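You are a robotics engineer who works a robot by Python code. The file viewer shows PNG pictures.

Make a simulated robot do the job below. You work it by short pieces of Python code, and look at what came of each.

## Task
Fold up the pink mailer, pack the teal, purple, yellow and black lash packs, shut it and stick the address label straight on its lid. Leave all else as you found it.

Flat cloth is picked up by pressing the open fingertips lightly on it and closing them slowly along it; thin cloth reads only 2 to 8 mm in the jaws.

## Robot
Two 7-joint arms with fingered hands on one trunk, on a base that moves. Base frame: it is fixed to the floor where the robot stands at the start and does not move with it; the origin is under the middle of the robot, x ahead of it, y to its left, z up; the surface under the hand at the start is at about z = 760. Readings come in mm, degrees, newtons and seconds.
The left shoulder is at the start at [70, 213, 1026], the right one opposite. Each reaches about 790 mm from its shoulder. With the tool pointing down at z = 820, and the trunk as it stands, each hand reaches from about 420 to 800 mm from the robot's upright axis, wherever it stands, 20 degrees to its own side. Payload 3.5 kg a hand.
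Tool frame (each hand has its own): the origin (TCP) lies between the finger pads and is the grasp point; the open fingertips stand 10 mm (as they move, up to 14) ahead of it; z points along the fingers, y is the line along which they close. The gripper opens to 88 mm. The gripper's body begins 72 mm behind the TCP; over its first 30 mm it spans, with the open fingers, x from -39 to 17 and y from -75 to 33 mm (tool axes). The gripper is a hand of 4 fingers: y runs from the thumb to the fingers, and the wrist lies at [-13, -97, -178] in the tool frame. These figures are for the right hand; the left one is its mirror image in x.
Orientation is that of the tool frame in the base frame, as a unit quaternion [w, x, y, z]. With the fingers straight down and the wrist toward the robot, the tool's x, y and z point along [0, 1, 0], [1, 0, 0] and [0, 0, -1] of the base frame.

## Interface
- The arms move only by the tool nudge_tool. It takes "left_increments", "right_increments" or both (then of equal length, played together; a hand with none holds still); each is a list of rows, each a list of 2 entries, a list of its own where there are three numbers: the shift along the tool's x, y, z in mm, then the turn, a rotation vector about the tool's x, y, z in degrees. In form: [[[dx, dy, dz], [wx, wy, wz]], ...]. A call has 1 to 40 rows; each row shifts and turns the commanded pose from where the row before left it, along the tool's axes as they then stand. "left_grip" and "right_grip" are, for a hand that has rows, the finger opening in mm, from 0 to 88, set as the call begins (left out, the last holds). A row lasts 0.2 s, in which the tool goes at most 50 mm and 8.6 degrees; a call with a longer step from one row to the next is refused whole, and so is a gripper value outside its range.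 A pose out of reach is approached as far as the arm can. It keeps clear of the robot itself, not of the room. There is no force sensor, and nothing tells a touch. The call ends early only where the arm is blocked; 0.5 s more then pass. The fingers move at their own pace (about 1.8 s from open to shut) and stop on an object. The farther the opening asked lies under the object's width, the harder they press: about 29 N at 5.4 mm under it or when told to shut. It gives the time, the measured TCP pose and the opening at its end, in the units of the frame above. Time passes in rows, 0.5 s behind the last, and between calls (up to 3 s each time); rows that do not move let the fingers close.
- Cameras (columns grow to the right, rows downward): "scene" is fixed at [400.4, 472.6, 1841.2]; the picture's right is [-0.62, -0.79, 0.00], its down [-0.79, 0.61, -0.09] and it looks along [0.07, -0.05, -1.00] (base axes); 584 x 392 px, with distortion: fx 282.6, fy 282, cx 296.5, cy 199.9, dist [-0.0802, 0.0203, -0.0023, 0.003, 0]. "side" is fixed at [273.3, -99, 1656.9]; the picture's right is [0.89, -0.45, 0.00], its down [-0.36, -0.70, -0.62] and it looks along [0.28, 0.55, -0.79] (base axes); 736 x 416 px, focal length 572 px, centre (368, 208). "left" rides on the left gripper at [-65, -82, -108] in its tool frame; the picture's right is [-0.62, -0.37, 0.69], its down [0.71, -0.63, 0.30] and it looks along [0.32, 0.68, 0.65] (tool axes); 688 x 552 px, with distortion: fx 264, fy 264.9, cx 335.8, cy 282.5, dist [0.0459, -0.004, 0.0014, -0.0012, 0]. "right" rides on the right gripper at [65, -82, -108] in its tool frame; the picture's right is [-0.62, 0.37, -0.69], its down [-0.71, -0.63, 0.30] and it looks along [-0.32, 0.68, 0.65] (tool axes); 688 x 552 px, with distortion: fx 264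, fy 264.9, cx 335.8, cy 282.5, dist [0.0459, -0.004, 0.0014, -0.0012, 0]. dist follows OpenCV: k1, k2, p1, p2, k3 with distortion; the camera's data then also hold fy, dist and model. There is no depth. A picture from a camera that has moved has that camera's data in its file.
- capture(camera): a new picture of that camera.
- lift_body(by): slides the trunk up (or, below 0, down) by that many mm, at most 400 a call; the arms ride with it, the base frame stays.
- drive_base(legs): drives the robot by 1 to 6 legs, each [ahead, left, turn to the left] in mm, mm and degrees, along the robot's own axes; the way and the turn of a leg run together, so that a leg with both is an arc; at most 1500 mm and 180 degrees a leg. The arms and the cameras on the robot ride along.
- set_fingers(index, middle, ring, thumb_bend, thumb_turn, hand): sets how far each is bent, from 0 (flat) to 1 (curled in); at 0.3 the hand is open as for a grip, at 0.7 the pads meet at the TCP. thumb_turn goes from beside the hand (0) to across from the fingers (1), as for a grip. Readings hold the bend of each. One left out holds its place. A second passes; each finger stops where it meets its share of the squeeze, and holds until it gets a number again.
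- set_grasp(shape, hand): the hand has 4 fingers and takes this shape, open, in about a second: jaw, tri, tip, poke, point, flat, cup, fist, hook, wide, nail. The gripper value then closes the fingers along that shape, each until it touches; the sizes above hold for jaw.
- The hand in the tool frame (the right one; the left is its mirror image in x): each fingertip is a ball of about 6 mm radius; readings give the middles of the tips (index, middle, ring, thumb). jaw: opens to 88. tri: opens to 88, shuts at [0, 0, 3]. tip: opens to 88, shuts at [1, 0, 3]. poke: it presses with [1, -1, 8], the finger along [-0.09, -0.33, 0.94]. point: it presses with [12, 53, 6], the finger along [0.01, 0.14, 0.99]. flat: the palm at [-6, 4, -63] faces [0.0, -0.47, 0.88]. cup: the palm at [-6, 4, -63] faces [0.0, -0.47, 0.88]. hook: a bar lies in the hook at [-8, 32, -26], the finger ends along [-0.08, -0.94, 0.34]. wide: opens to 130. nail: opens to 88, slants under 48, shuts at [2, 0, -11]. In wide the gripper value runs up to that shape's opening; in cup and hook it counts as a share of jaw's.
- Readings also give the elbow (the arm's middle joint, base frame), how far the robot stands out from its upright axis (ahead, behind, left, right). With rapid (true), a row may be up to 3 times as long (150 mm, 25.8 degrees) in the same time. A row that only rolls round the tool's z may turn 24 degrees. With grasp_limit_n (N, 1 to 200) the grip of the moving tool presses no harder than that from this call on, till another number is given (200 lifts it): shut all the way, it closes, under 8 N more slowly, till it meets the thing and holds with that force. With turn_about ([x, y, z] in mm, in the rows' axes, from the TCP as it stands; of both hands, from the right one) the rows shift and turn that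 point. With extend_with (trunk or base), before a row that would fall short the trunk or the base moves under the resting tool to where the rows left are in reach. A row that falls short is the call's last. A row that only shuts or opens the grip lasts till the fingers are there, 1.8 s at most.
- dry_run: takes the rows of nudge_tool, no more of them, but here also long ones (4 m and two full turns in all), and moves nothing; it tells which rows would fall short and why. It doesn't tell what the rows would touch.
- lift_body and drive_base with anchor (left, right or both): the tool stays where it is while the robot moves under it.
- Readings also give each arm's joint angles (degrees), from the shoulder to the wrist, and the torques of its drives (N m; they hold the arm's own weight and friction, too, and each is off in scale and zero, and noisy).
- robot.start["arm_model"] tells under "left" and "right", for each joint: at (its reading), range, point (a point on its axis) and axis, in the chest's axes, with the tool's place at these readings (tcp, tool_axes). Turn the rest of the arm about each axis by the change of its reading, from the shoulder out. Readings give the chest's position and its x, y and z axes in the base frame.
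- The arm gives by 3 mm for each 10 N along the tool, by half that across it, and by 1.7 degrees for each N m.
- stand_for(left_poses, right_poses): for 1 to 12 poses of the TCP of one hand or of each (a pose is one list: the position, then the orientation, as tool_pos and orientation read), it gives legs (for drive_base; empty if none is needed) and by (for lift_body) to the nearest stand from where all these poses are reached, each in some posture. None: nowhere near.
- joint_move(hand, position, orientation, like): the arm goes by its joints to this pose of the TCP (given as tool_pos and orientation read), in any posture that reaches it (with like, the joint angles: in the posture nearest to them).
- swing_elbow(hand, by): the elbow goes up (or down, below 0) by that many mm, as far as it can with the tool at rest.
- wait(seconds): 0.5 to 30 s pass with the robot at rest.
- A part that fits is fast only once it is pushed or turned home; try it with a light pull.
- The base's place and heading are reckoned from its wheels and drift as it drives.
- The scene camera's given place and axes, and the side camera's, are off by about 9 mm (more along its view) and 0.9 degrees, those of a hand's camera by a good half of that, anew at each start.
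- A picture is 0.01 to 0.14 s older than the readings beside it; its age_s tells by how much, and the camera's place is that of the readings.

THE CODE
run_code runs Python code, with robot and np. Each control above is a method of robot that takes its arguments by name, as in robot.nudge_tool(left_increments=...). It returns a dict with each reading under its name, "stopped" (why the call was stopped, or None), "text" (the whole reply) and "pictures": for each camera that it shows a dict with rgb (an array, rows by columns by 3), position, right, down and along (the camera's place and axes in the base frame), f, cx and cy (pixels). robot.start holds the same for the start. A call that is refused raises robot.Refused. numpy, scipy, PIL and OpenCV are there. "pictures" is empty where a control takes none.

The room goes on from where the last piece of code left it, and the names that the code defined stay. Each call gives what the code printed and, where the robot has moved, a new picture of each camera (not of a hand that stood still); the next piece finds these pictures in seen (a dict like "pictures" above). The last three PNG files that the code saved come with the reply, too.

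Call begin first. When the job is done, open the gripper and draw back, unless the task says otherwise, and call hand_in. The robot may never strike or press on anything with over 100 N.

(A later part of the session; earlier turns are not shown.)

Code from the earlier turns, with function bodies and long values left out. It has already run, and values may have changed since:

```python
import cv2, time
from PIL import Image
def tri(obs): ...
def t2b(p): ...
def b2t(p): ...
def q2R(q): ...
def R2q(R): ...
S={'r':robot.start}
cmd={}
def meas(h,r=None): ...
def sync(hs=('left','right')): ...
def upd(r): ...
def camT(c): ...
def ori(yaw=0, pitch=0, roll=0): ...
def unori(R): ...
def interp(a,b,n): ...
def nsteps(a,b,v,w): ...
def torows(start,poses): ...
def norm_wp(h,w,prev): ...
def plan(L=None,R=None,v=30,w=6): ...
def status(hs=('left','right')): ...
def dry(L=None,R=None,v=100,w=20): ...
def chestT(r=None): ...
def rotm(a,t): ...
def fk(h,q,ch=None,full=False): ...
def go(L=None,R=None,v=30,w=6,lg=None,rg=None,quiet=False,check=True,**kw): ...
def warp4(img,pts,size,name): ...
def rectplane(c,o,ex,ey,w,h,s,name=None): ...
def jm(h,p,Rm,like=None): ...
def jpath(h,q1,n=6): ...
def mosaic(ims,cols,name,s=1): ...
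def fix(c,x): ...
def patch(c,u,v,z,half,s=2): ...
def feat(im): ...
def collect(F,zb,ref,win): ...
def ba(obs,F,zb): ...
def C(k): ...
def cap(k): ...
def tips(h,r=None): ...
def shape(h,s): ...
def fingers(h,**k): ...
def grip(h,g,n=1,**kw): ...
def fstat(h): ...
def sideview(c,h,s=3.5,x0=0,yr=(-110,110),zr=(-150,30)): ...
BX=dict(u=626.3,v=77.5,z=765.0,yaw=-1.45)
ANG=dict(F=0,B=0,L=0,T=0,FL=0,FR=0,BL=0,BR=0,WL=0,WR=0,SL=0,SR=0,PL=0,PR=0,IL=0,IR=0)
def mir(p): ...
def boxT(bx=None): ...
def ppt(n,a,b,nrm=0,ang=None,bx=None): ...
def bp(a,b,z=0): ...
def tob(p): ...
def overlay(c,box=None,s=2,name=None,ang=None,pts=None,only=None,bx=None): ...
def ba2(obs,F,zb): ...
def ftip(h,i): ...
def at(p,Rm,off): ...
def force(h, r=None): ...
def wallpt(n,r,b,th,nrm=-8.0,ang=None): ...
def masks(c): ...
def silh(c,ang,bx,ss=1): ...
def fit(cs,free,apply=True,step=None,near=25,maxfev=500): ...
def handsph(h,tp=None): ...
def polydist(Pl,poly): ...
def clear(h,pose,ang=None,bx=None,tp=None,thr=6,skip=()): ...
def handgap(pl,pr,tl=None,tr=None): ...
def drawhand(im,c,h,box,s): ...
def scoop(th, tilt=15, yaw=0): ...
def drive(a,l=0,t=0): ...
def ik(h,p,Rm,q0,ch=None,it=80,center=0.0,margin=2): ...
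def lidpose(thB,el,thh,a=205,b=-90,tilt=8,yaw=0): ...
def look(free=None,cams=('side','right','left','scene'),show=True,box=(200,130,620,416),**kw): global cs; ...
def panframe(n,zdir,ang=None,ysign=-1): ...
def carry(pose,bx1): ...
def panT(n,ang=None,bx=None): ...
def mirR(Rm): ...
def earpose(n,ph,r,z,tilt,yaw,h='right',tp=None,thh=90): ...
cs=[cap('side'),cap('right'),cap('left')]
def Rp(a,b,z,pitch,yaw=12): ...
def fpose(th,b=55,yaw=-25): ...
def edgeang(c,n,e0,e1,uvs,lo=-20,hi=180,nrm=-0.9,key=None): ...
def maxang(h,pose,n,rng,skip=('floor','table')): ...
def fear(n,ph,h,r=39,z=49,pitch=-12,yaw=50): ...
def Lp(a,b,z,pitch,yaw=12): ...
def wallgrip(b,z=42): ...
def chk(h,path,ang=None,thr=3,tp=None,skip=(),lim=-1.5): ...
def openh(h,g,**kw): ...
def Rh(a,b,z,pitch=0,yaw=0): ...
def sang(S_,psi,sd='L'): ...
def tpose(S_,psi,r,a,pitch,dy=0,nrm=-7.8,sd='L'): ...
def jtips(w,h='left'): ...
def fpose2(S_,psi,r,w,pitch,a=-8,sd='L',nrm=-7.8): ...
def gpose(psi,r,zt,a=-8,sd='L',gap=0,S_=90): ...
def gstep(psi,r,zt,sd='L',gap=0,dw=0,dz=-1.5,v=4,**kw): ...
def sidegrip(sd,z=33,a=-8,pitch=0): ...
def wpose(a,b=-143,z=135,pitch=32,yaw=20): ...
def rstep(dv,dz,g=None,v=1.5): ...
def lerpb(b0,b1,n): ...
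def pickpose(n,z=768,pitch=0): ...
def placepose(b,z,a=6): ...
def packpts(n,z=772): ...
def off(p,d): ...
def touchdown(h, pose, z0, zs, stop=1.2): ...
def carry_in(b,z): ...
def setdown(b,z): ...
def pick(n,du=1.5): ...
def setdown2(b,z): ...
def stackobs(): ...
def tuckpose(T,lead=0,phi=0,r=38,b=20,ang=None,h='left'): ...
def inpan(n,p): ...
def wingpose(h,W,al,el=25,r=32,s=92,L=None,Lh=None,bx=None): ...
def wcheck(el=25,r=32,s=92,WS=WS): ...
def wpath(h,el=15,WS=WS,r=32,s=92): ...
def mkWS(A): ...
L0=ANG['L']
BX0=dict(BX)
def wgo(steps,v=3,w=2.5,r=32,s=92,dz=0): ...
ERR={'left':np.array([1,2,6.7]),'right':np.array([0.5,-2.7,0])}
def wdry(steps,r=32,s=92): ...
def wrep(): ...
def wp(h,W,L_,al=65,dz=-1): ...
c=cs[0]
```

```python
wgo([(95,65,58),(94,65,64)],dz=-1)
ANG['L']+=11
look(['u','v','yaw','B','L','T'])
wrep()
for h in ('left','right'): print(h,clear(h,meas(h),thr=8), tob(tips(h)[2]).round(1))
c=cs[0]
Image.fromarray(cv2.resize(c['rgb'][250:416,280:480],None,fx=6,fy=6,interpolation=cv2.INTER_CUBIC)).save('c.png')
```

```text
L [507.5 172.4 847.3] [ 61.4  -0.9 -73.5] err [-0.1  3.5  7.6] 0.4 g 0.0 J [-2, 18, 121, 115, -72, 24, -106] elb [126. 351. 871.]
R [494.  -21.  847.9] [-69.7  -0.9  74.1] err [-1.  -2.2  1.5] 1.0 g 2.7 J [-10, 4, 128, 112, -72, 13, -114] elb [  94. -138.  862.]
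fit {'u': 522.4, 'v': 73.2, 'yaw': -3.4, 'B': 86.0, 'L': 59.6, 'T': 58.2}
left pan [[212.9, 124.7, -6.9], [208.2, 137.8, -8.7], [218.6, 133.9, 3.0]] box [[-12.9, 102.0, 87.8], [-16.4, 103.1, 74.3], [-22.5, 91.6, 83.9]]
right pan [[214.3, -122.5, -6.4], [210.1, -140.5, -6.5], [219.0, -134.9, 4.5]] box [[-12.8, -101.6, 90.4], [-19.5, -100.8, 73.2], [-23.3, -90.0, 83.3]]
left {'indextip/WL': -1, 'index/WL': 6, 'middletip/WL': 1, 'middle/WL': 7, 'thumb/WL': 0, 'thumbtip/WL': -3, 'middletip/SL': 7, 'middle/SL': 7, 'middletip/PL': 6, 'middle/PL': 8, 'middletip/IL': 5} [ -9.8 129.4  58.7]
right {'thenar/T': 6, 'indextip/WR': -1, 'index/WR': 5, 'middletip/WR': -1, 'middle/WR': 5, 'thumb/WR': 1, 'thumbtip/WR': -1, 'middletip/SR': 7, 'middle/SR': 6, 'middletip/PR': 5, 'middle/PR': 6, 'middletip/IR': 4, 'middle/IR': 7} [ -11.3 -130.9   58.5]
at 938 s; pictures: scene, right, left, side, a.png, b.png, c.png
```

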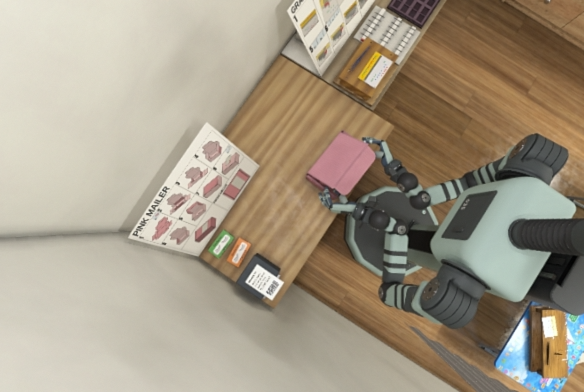

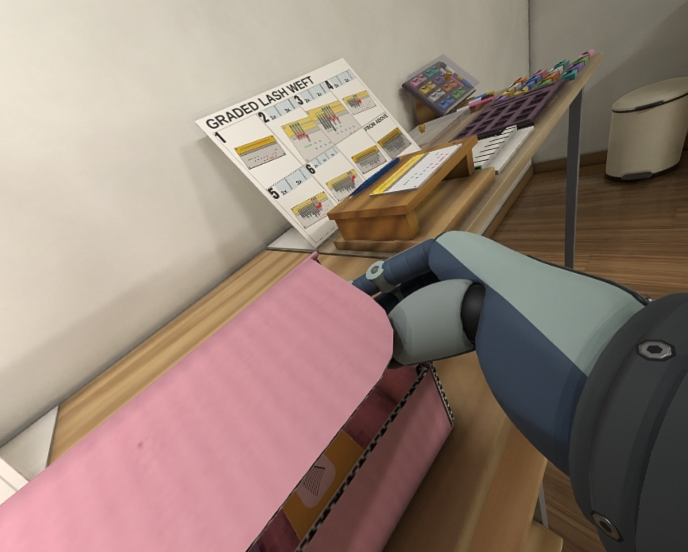

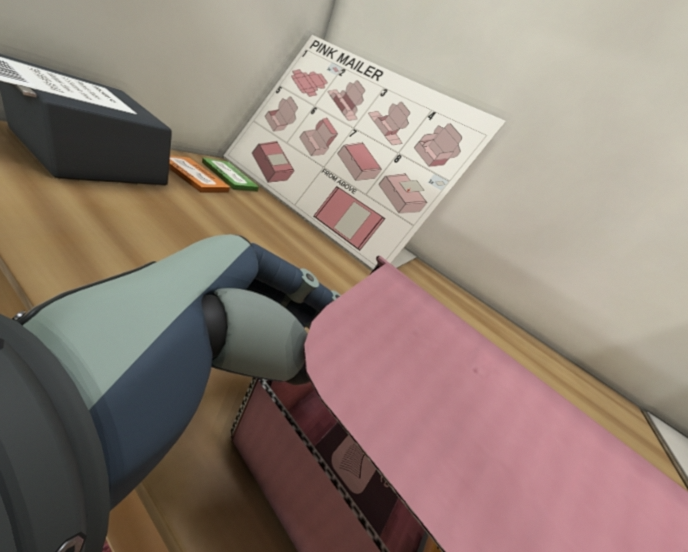

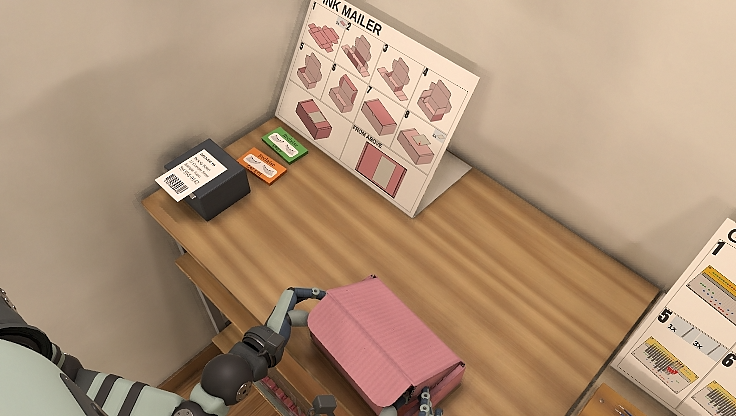

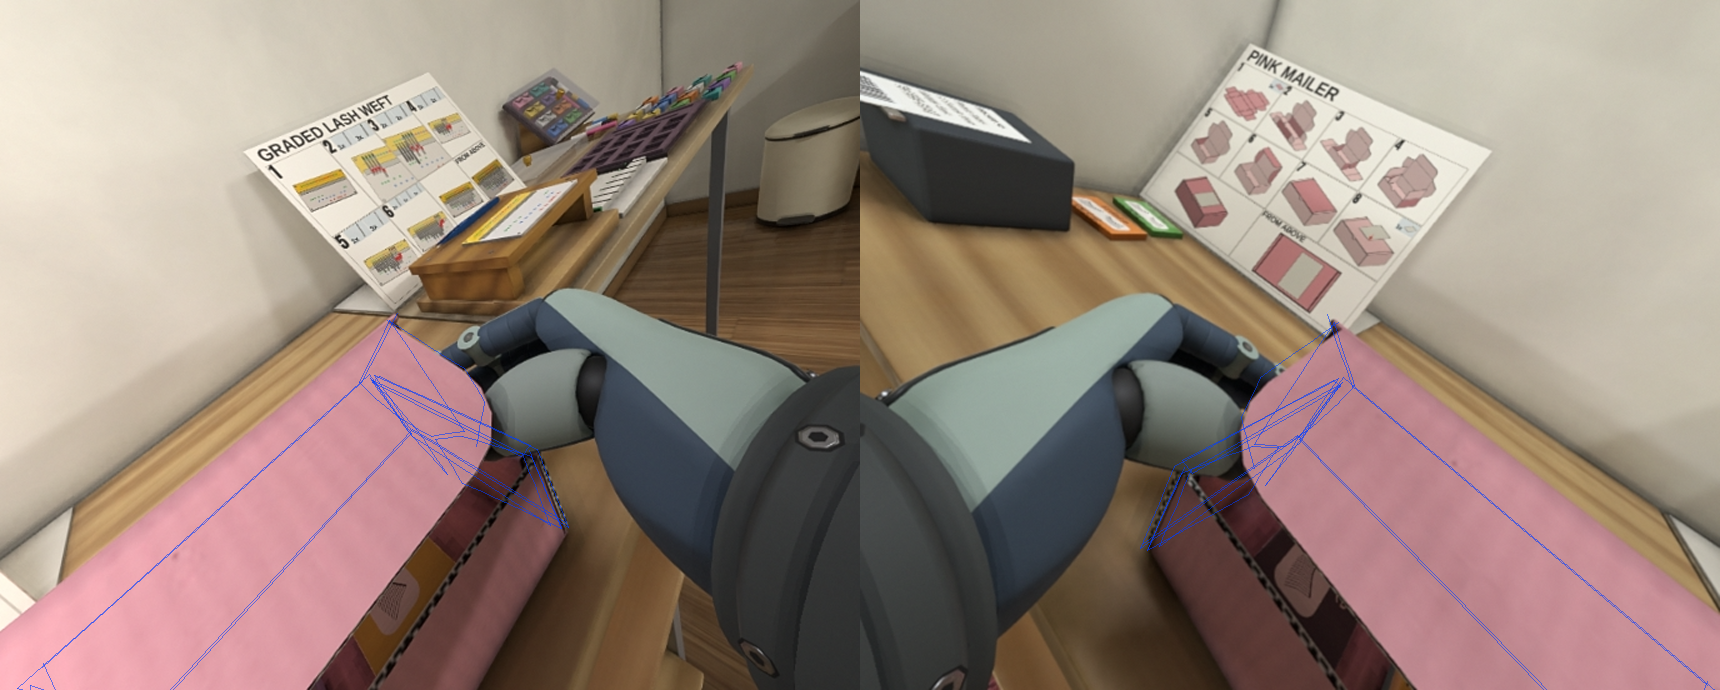

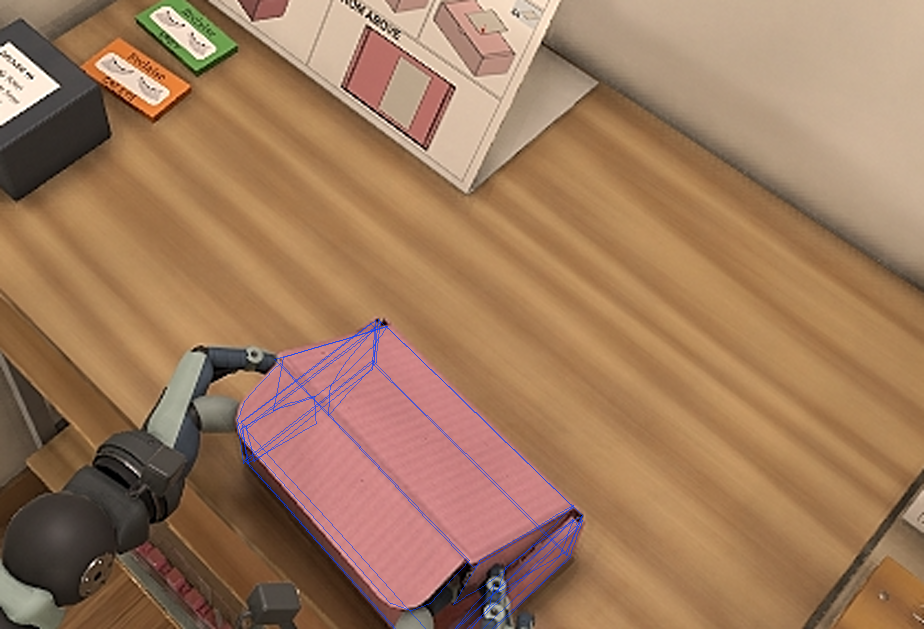

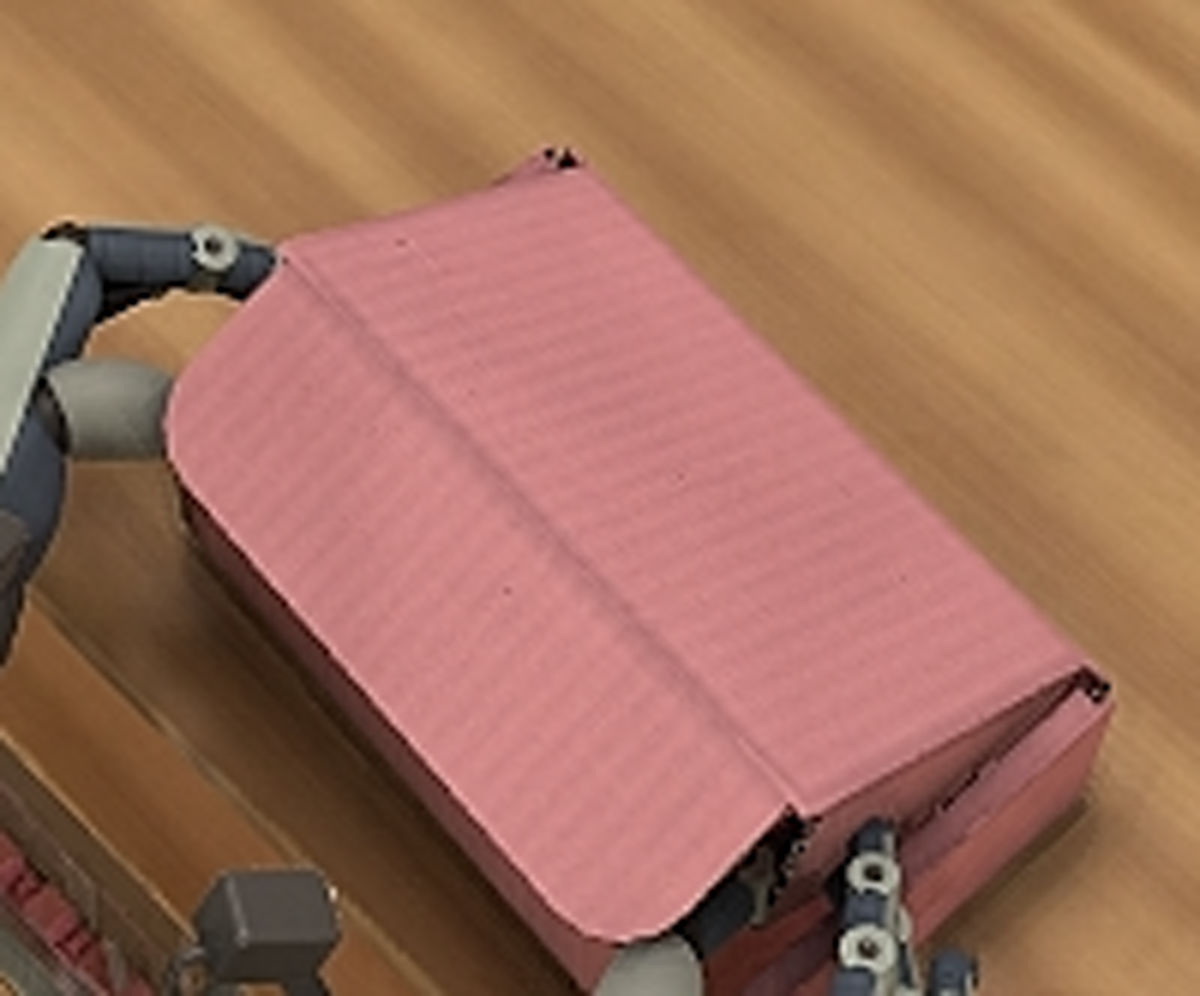

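```python
for h in ('left','right'):
    fstat(h)
def follow(h,dL,de=0,pose=None,k=1.0):
    # rigid follow of the lid rotation for the pinch point, orientation only turned by de about the box b axis
    p,Rm=pose if pose is not None else meas(h)
    q=tips(h)[[0,3]].mean(0)
    Ra,ta=panT('L'); Rb,tb=panT('L',{'L':ANG['L']+dL}); q2=Rb@Ra.T@(q-ta)+tb
    D=rotm(boxT()[0][:,1],np.radians(de))
    return (q2+D@(p-q),D@Rm)
for dL in (5,8,11):
  for de in (-6,-3,0,3):
    for h in ('left','right'):
        tp=np.array(S['r'][h+'_fingertips']).copy(); tp[1]=tp[2]+[14*(1 if h=='right' else -1),0,2]
        print(dL,de,h,{k:v for k,v in clear(h,follow(h,dL,de),{'L':ANG['L']+dL},tp=tp,thr=6).items() if k[-2:] not in('WL','WR')})
```

```text
left fingers 0.0 [0.67, 0.7, 0.43, 0.66, 1.0] [[-5.0, 6.8, 4.1], [9.0, 6.5, 4.4], [25.1, 33.3, 3.7], [0.2, -6.6, 1.2]]
right fingers 2.7 [0.64, 0.68, 0.4, 0.68, 1.0] [[7.3, 9.3, 5.0], [-10.9, 6.1, 4.1], [-25.8, 37.2, 3.6], [-1.1, -5.4, 2.2]]
5 -6 left {}
5 -6 right {}
5 -3 left {}
5 -3 right {'thenar/T': 5}
5 0 left {'thenar/T': 5}
5 0 right {'thenar/T': 3}
5 3 left {'thenar/T': 3}
5 3 right {'thenar/T': 1}
8 -6 left {}
8 -6 right {'thenar/T': 5}
8 -3 left {'thenar/T': 5}
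8 -3 right {'thenar/T': 3}
8 0 left {'thenar/T': 3}
8 0 right {'thenar/T': 1}
8 3 left {'thenar/T': 1}
8 3 right {'thenar/T': -1, 'thumb/T': 5}
11 -6 left {'thumb/F': 2, 'thenar/T': 5, 'thumb/FL': 6, 'thumbtip/FL': 6, 'indextip/SL': 5, 'index/SL': 4, 'thenar/SL': 5, 'indextip/PL': 2, 'index/PL': 4, 'thumb/PL': 4, 'thumbtip/PL': 5, 'indextip/IL': 2, 'index/IL': 5, 'thumb/IL': 4, 'thumbtip/IL': 5}
11 -6 right {'thumb/F': 2, 'thenar/T': 3, 'thumbtip/FR': 6, 'index/SR': 6, 'indextip/PR': 5, 'index/PR': 6, 'thumb/PR': 5, 'indextip/IR': 5, 'thumb/IR': 5}
11 -3 left {'thumb/F': 4, 'thenar/T': 3, 'thumbtip/FL': 6, 'indextip/SL': 4, 'index/SL': 4, 'indextip/PL': 2, 'index/PL': 4, 'thumbtip/PL': 5, 'indextip/IL': 2, 'index/IL': 5, 'thumbtip/IL': 5}
11 -3 right {'thumb/F': 4, 'thenar/T': 1, 'index/SR': 6, 'indextip/PR': 5, 'index/PR': 6, 'indextip/IR': 5}
11 0 left {'thenar/T': 1, 'indextip/SL': 4, 'index/SL': 4, 'indextip/PL': 2, 'index/PL': 4, 'thumbtip/PL': 5, 'indextip/IL': 2, 'index/IL': 5, 'thumbtip/IL': 5}
11 0 right {'thenar/T': -1, 'thumb/T': 5, 'index/SR': 6, 'indextip/PR': 4, 'index/PR': 6, 'indextip/IR': 4}
11 3 left {'thenar/T': 0, 'thumb/T': 5, 'indextip/SL': 4, 'index/SL': 4, 'indextip/PL': 2, 'index/PL': 4, 'thumbtip/PL': 5, 'indextip/IL': 2, 'index/IL': 5, 'thumbtip/IL': 5}
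11 3 right {'thenar/T': -3, 'thumb/T': 4, 'index/SR': 6, 'indextip/PR': 4, 'index/PR': 6, 'indextip/IR': 4}
at 938 s; pictures: none, as the robot has not moved
```

```python
fingers('left',middle=0.44); fingers('right',middle=0.42)
for h in ('left','right'): fstat(h)
status()
look(['u','v','yaw','B','L','T'])
wrep()
```

```text
left fingers 0.0 [0.64, 0.59, 0.36, 0.69, 1.0] [[-3.8, 9.3, 4.7], [9.0, 17.8, 4.1], [26.7, 43.0, 2.4], [0.2, -4.8, 0.8]]
right fingers 2.4 [0.63, 0.58, 0.35, 0.73, 1.0] [[8.5, 9.9, 5.4], [-11.7, 18.1, 4.8], [-25.2, 43.9, 2.8], [-0.7, -4.0, 1.3]]
L [507.9 172.5 846.8] [ 61.3  -1.  -73.4] err [0.3 3.7 7.1] 0.5 g 0.0 J [-2, 18, 121, 115, -72, 24, -106] elb [126. 351. 871.]
R [495.4 -19.8 846.5] [-69.7  -1.2  74. ] err [ 0.4 -1.   0.1] 1.0 g 2.4 J [-10, 4, 128, 113, -72, 13, -114] elb [  94. -138.  862.]
fit {'u': 524.5, 'v': 74.5, 'yaw': -4.2, 'B': 86.0, 'L': 59.9, 'T': 53.9}
left pan [[213.7, 126.8, -7.8], [207.1, 136.7, -17.7], [220.8, 135.2, 2.6]] box [[-14.8, 102.8, 85.9], [-15.2, 112.1, 73.7], [-25.1, 91.9, 83.5]]
right pan [[212.8, -121.4, -6.9], [203.8, -138.3, -17.4], [218.3, -134.7, 2.5]] box [[-11.0, -102.1, 90.0], [-13.4, -111.8, 70.5], [-22.8, -92.0, 82.6]]
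at 940 s; pictures: scene, side, a.png, b.png
```

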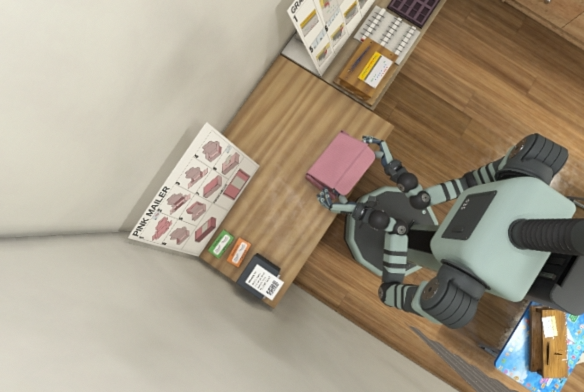

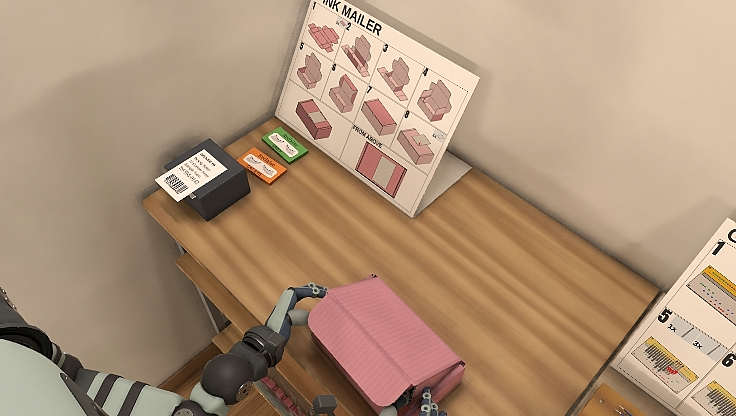

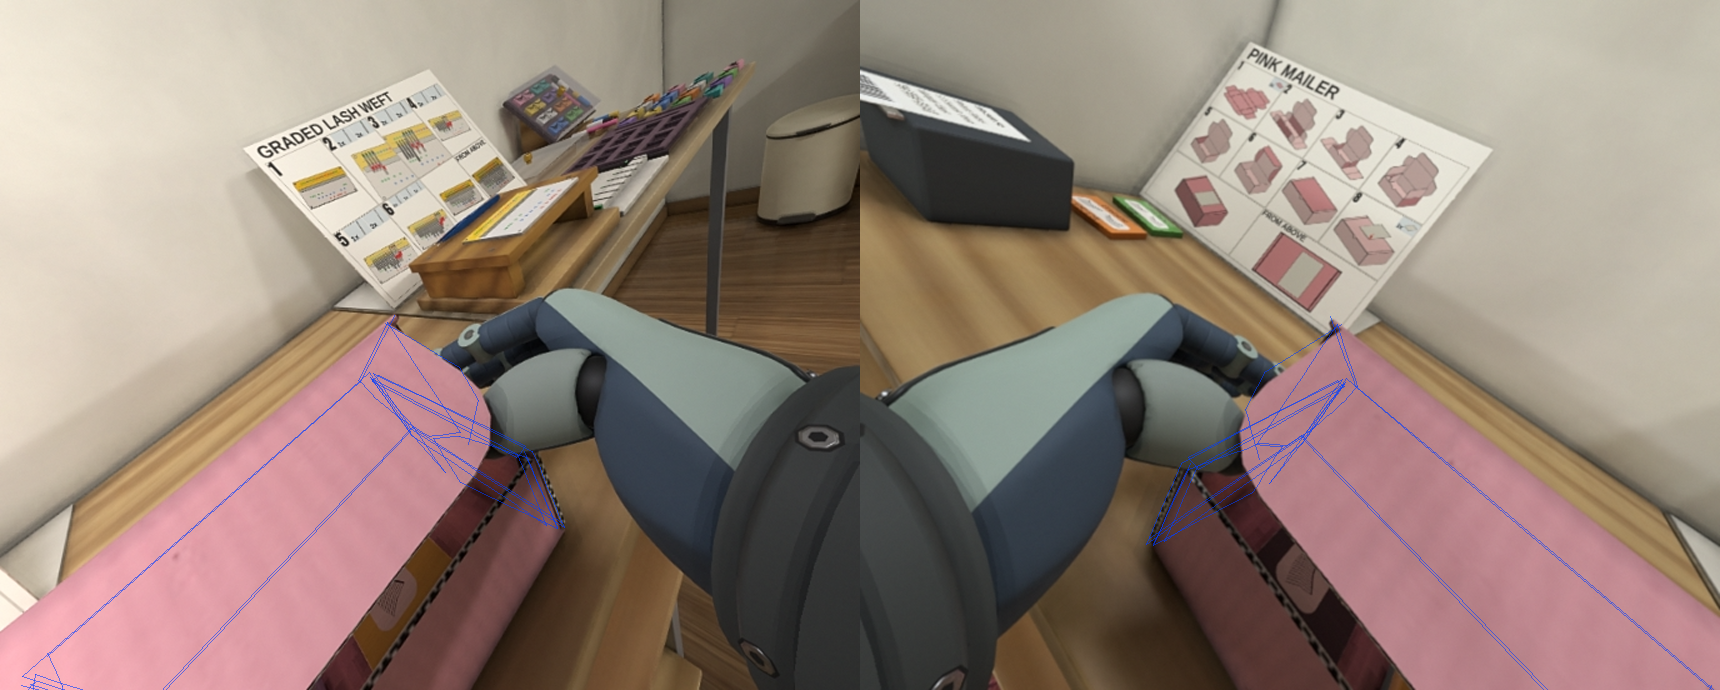

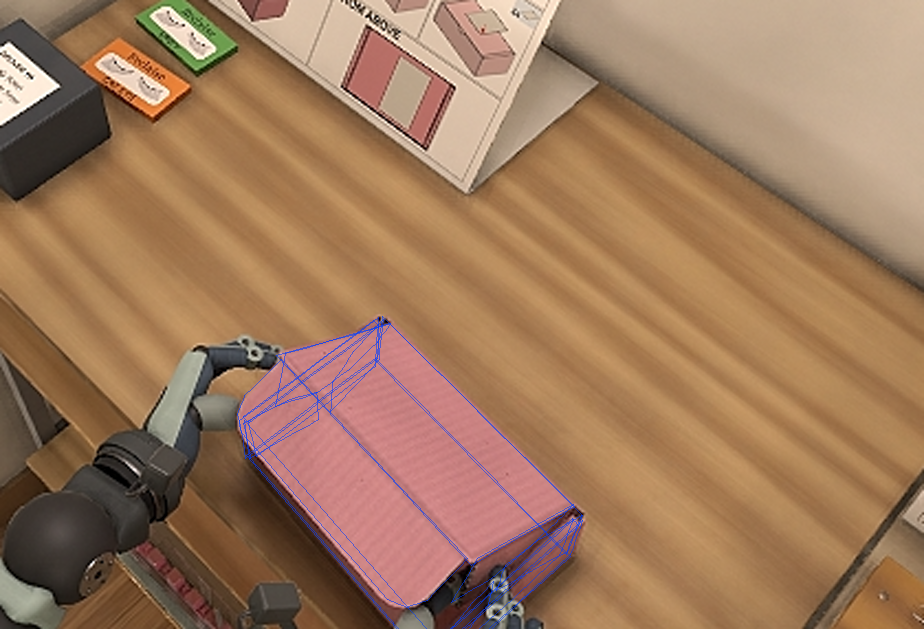

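```python
BX.update(u=523.0,v=73.8,yaw=-3.8); ANG['T']=58
fingers('left',middle=0.25,ring=0.4); fingers('right',middle=0.25,ring=0.4)
for h in ('left','right'): fstat(h)
status()
look()
wrep()
for dL in (6,10):
    for h in ('left','right'):
        print(dL,h,{k:v for k,v in clear(h,follow(h,dL,-6),{'L':ANG['L']+dL},thr=6).items() if k[-2:] not in('WL','WR')})
```

```text
left fingers 0.0 [0.64, 0.39, 0.37, 0.7, 1.0] [[-3.8, 9.3, 4.7], [9.6, 39.6, 5.3], [22.6, 41.7, 2.0], [0.2, -4.8, 0.8]]
right fingers 2.4 [0.63, 0.37, 0.37, 0.69, 1.0] [[8.5, 9.9, 5.4], [-9.7, 41.5, 6.8], [-22.9, 43.4, 0.7], [-0.7, -4.0, 1.3]]
L [508.1 171.5 846.3] [ 61.1  -1.  -73.3] err [0.5 2.7 6.6] 0.6 g 0.0 J [-2, 18, 121, 115, -72, 24, -106] elb [126. 351. 871.]
R [495.5 -19.9 846.4] [-69.6  -1.2  73.8] err [ 0.5 -1.1  0. ] 0.9 g 2.4 J [-10, 4, 128, 113, -72, 13, -114] elb [  90. -139.  862.]
left pan [[211.3, 125.9, -7.6], [195.6, 130.1, -36.5], [218.5, 134.3, 2.7]] box [[-12.3, 102.6, 85.4], [-2.5, 131.3, 71.9], [-22.7, 91.9, 83.0]]
right pan [[212.0, -121.1, -6.1], [193.9, -129.6, -36.6], [217.6, -134.3, 3.4]] box [[-10.2, -101.4, 89.8], [-0.8, -131.4, 71.3], [-21.9, -91.2, 82.5]]
6 left {}
6 right {}
10 left {'thumb/F': 3, 'thenar/T': 5, 'indextip/SL': 4, 'index/SL': 3, 'indextip/PL': 2, 'index/PL': 3, 'thumb/PL': 5, 'thumbtip/PL': 5, 'indextip/IL': 2, 'index/IL': 5, 'thumb/IL': 5, 'thumbtip/IL': 5}
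10 right {'thumb/F': 2, 'thenar/T': 4, 'thumb/PR': 5, 'thumbtip/PR': 5, 'thumb/IR': 5, 'thumbtip/IR': 5}
at 942 s; pictures: scene, side, a.png, b.png
```

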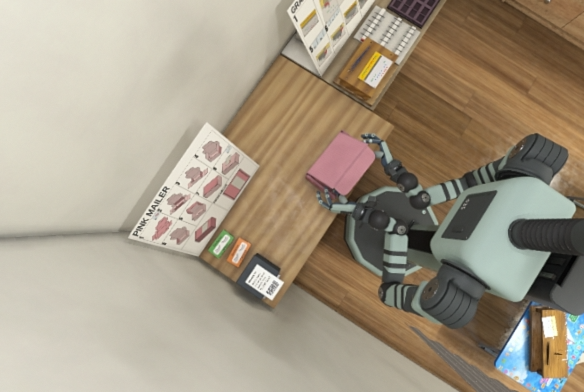

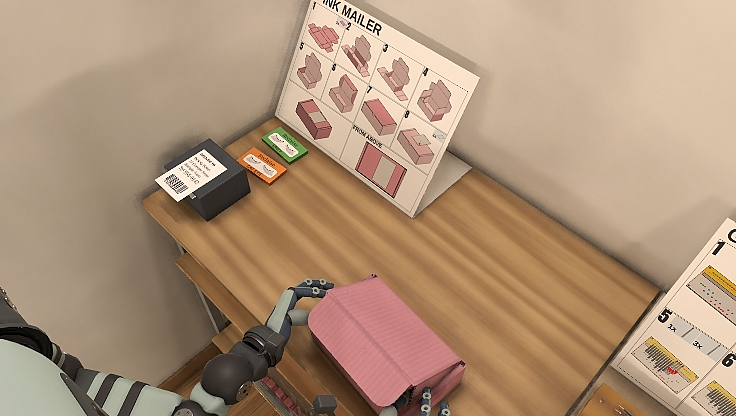

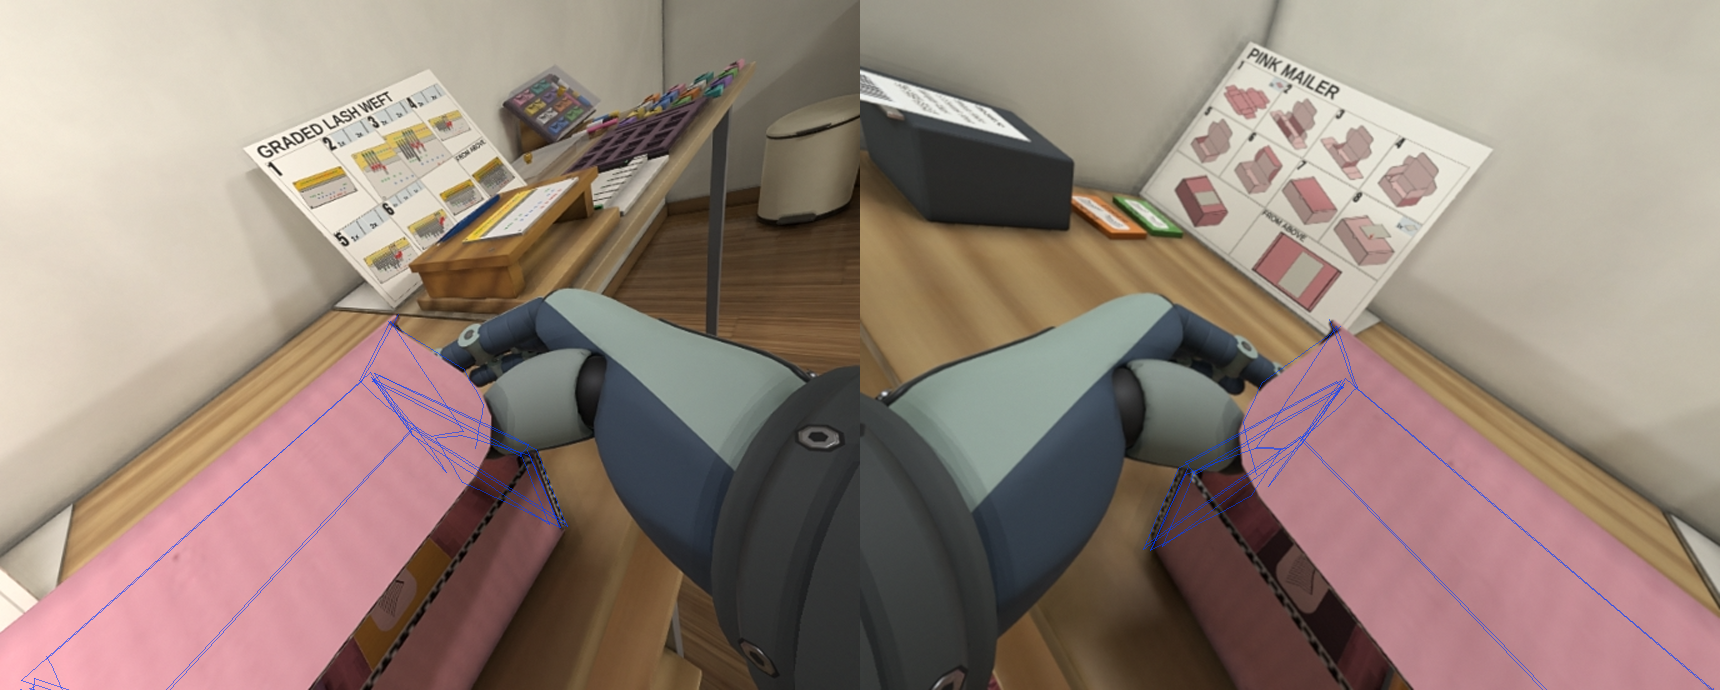

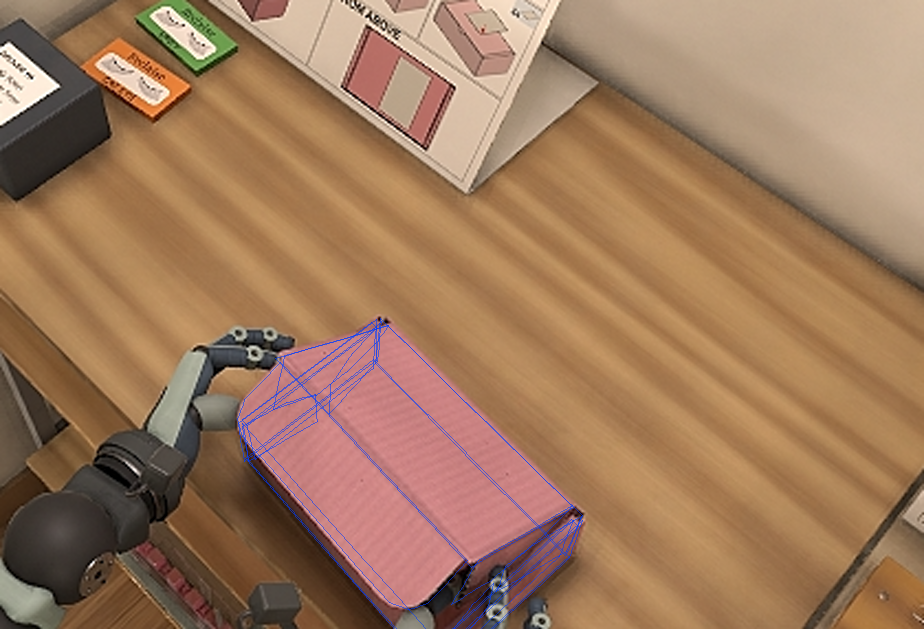

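```python
def tocmd(h,pose):
    m=meas(h); return (pose[0]-m[0]+cmd[h][0], pose[1]@m[1].T@cmd[h][1])
go(L=[tocmd('left',follow('left',d,-d*0.5)) for d in (4.5,9)],R=[tocmd('right',follow('right',d,-d*0.5)) for d in (4.5,9)],v=2,w=1)
ANG['L']+=8
look(['L','T'])
wrep()
for h in ('left','right'): print(h,clear(h,meas(h),thr=8), tob(tips(h)[2]).round(1))
```

```text
L [506.2 171.2 832.2] [ 61.3   0.9 -77.8] err [0.6 2.2 6.8] 0.4 g 0.0 J [-2, 19, 120, 109, -70, 16, -97] elb [125. 355. 869.]
R [495.3 -20.6 831.7] [-70.1   0.7  78.3] err [ 2.4 -1.9 -0.5] 1.4 g 2.7 J [-10, 4, 128, 106, -70, 6, -106] elb [  87. -143.  863.]
fit {'L': 67.8, 'T': 53.7}
left pan [[210.5, 127.4, -7.3], [195.2, 132.6, -36.2], [217.0, 135.7, 3.6]] box [[-14.4, 102.2, 72.1], [-3.6, 130.8, 59.3], [-23.7, 90.9, 68.0]]
right pan [[209.2, -122.4, -7.0], [191.8, -132.0, -37.6], [215.3, -135.2, 2.6]] box [[-11.0, -102.1, 76.0], [-0.3, -132.2, 58.3], [-22.0, -91.9, 67.7]]
left {'thumb/F': 5, 'thumbtip/FL': 8, 'indextip/WL': -1, 'index/WL': 6, 'thumb/WL': 0, 'thumbtip/WL': -2, 'index/SL': 5, 'indextip/SL': 5, 'thenar/SL': 8, 'index/PL': 5, 'indextip/PL': 3, 'thumb/PL': 7, 'thumbtip/PL': 6, 'indextip/IL': 3, 'index/IL': 6, 'thumb/IL': 7, 'thumbtip/IL': 6} [ -8.  135.4  47.4]
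right {'thenar/F': 7, 'thumb/F': 4, 'thumbtip/FR': 7, 'indextip/WR': -1, 'index/WR': 5, 'thumb/WR': 0, 'thumbtip/WR': -3, 'thenar/SR': 6, 'indextip/PR': 7, 'thumb/PR': 6, 'thumbtip/PR': 5, 'indextip/IR': 7, 'thumb/IR': 6, 'thumbtip/IR': 5} [  -7.4 -137.6   46.7]
at 944 s; pictures: scene, right, left, side, a.png, b.png
```

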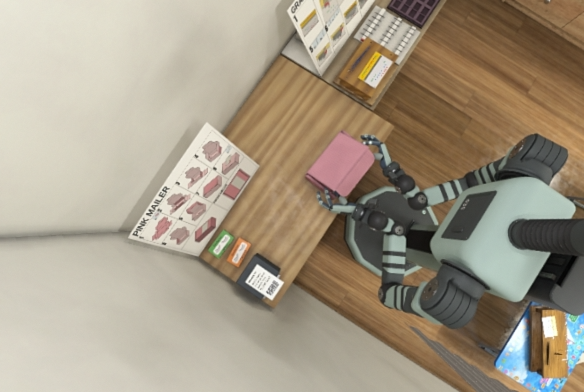

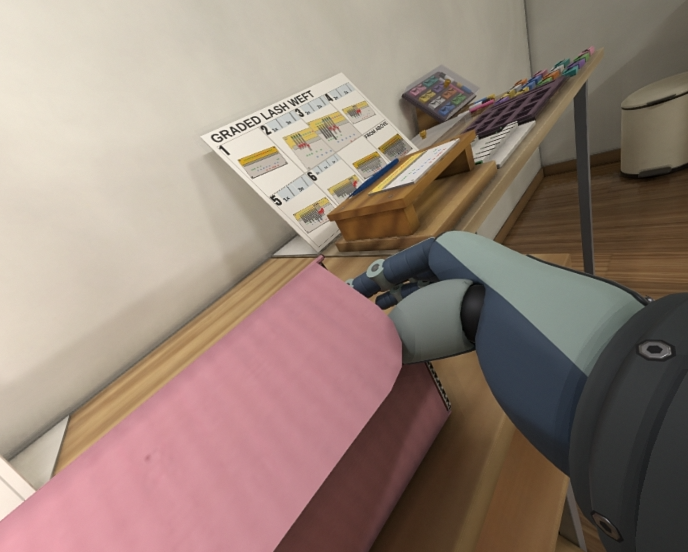

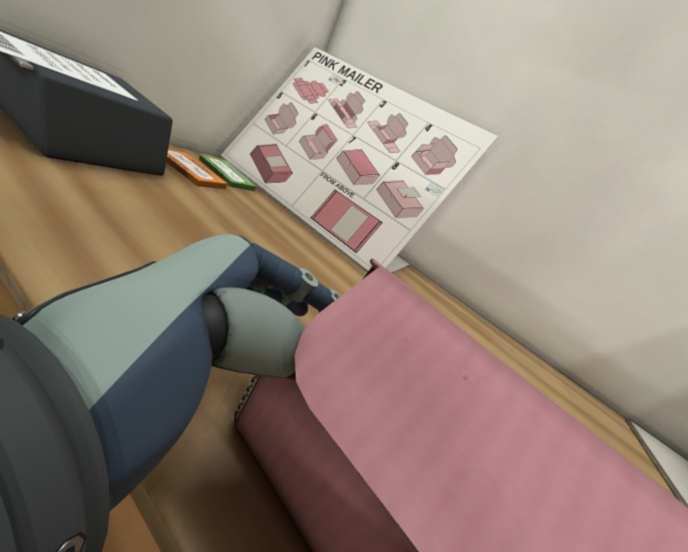

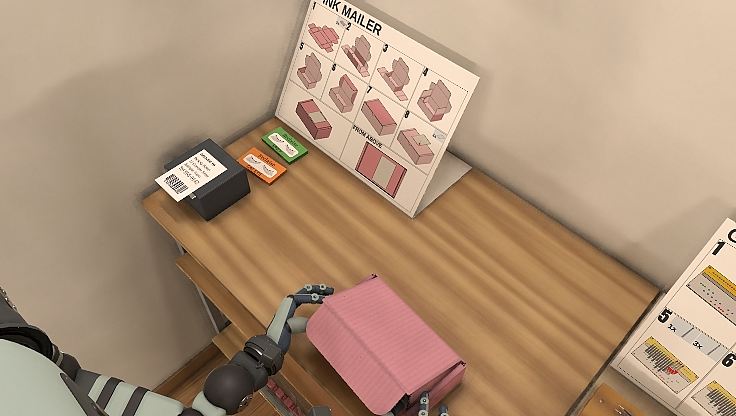

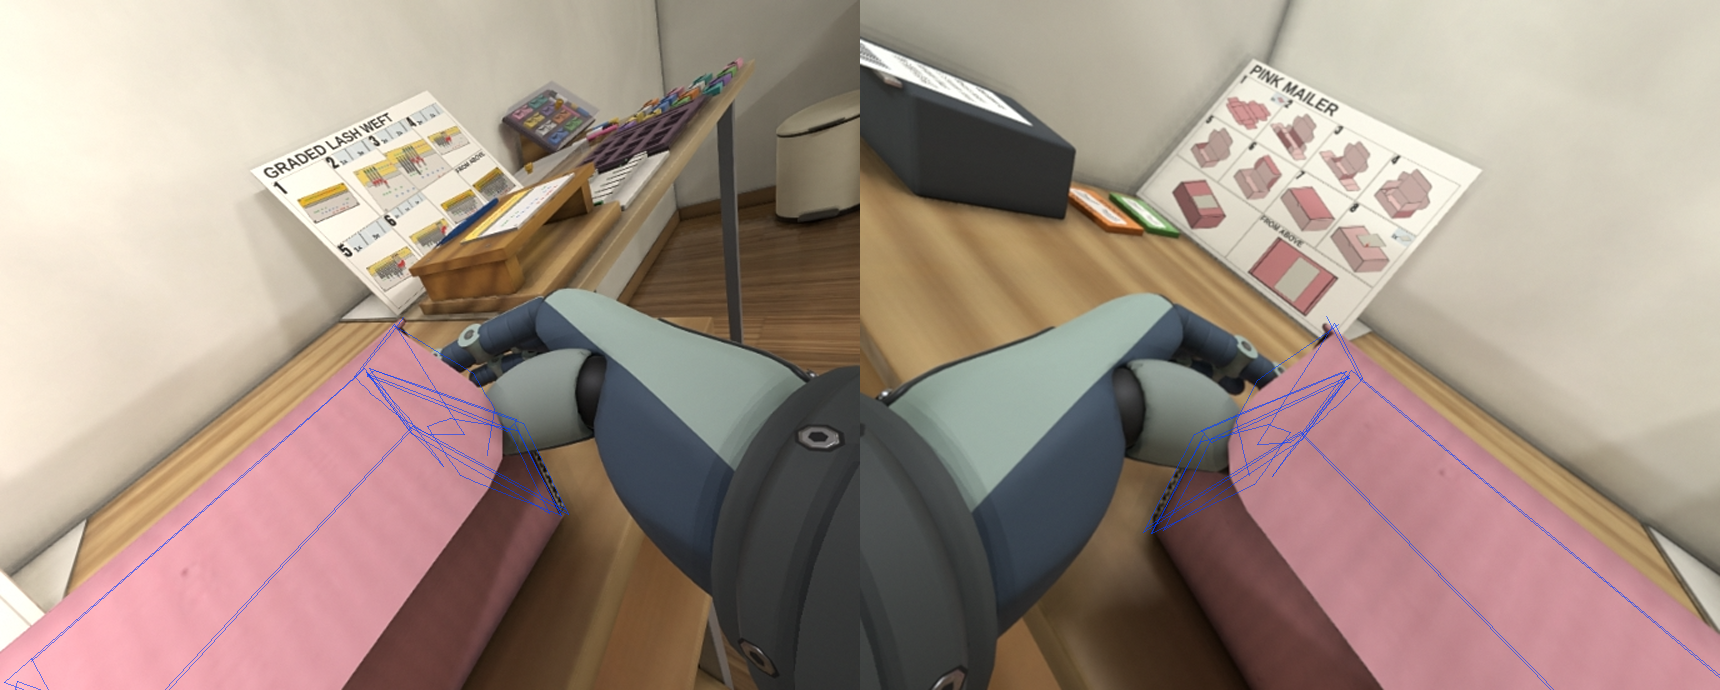

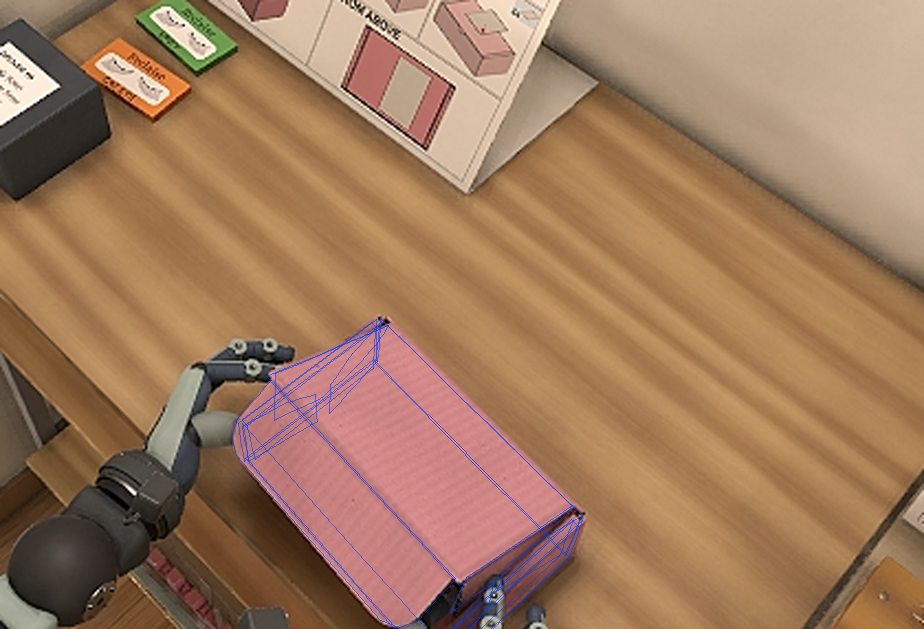

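```python
ANG['T']=57; ANG['WL']=ANG['WR']=88
for g in (40,50):
  for L_ in (68,60,52,44):
    for h in ('left','right'):
        print(g,L_,h,clear(h,meas(h),{'L':L_},tp=jtips(g,h),thr=5))
```

```text
40 68 left {'thenar/T': 4, 'middletip/SL': 3, 'middletip/PL': 3}
40 68 right {'thenar/T': 3, 'middletip/SR': 3, 'middletip/PR': 4}
40 60 left {'middletip/SL': 3, 'middletip/PL': 3}
40 60 right {'middletip/SR': 3, 'middletip/PR': 4}
40 52 left {'middletip/SL': 3, 'middletip/PL': 3}
40 52 right {'middletip/SR': 3, 'middletip/PR': 4}
40 44 left {'middletip/SL': 3, 'middletip/PL': 3}
40 44 right {'middletip/SR': 3, 'middletip/PR': 4}
50 68 left {'thumb/F': 5, 'thenar/T': 3}
50 68 right {'thumb/F': 5, 'thenar/T': 3}
50 60 left {'thumb/F': 5}
50 60 right {'thumb/F': 5}
50 52 left {'thumb/F': 5}
50 52 right {'thumb/F': 5}
50 44 left {'thumb/F': 5}
50 44 right {'thumb/F': 5}
at 944 s; pictures: none, as the robot has not moved
```

```python
Z=[[[0,0,0],[0,0,0]]]*3
r=upd(robot.nudge_tool(left_increments=Z,right_increments=Z,left_grip=48,right_grip=48))
upd(robot.wait(seconds=1))
for h in ('left','right'): fstat(h)
ANG['L']=52
look(['u','v','yaw','B','L','T'])
c=cs[0]
Image.fromarray(cv2.resize(c['rgb'][250:416,280:480],None,fx=6,fy=6,interpolation=cv2.INTER_CUBIC)).save('c.png')
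```

```text
left jaw 55.5 [0.48, 0.37, 0.4, 0.46, 1.0] [[-5.6, 29.5, 3.4], [9.2, 42.2, 4.0], [22.9, 39.0, 0.0], [-0.2, -30.5, 3.0]]
right jaw 55.0 [0.48, 0.37, 0.42, 0.48, 0.99] [[4.2, 29.8, 4.0], [-9.2, 43.0, 3.6], [-23.5, 37.8, -0.2], [0.1, -31.2, 1.6]]
fit {'u': 525.2, 'v': 74.3, 'yaw': -4.7, 'B': 85.5, 'L': 52.7, 'T': 61.1}
at 948 s; pictures: scene, right, left, side, a.png, b.png, c.png
```

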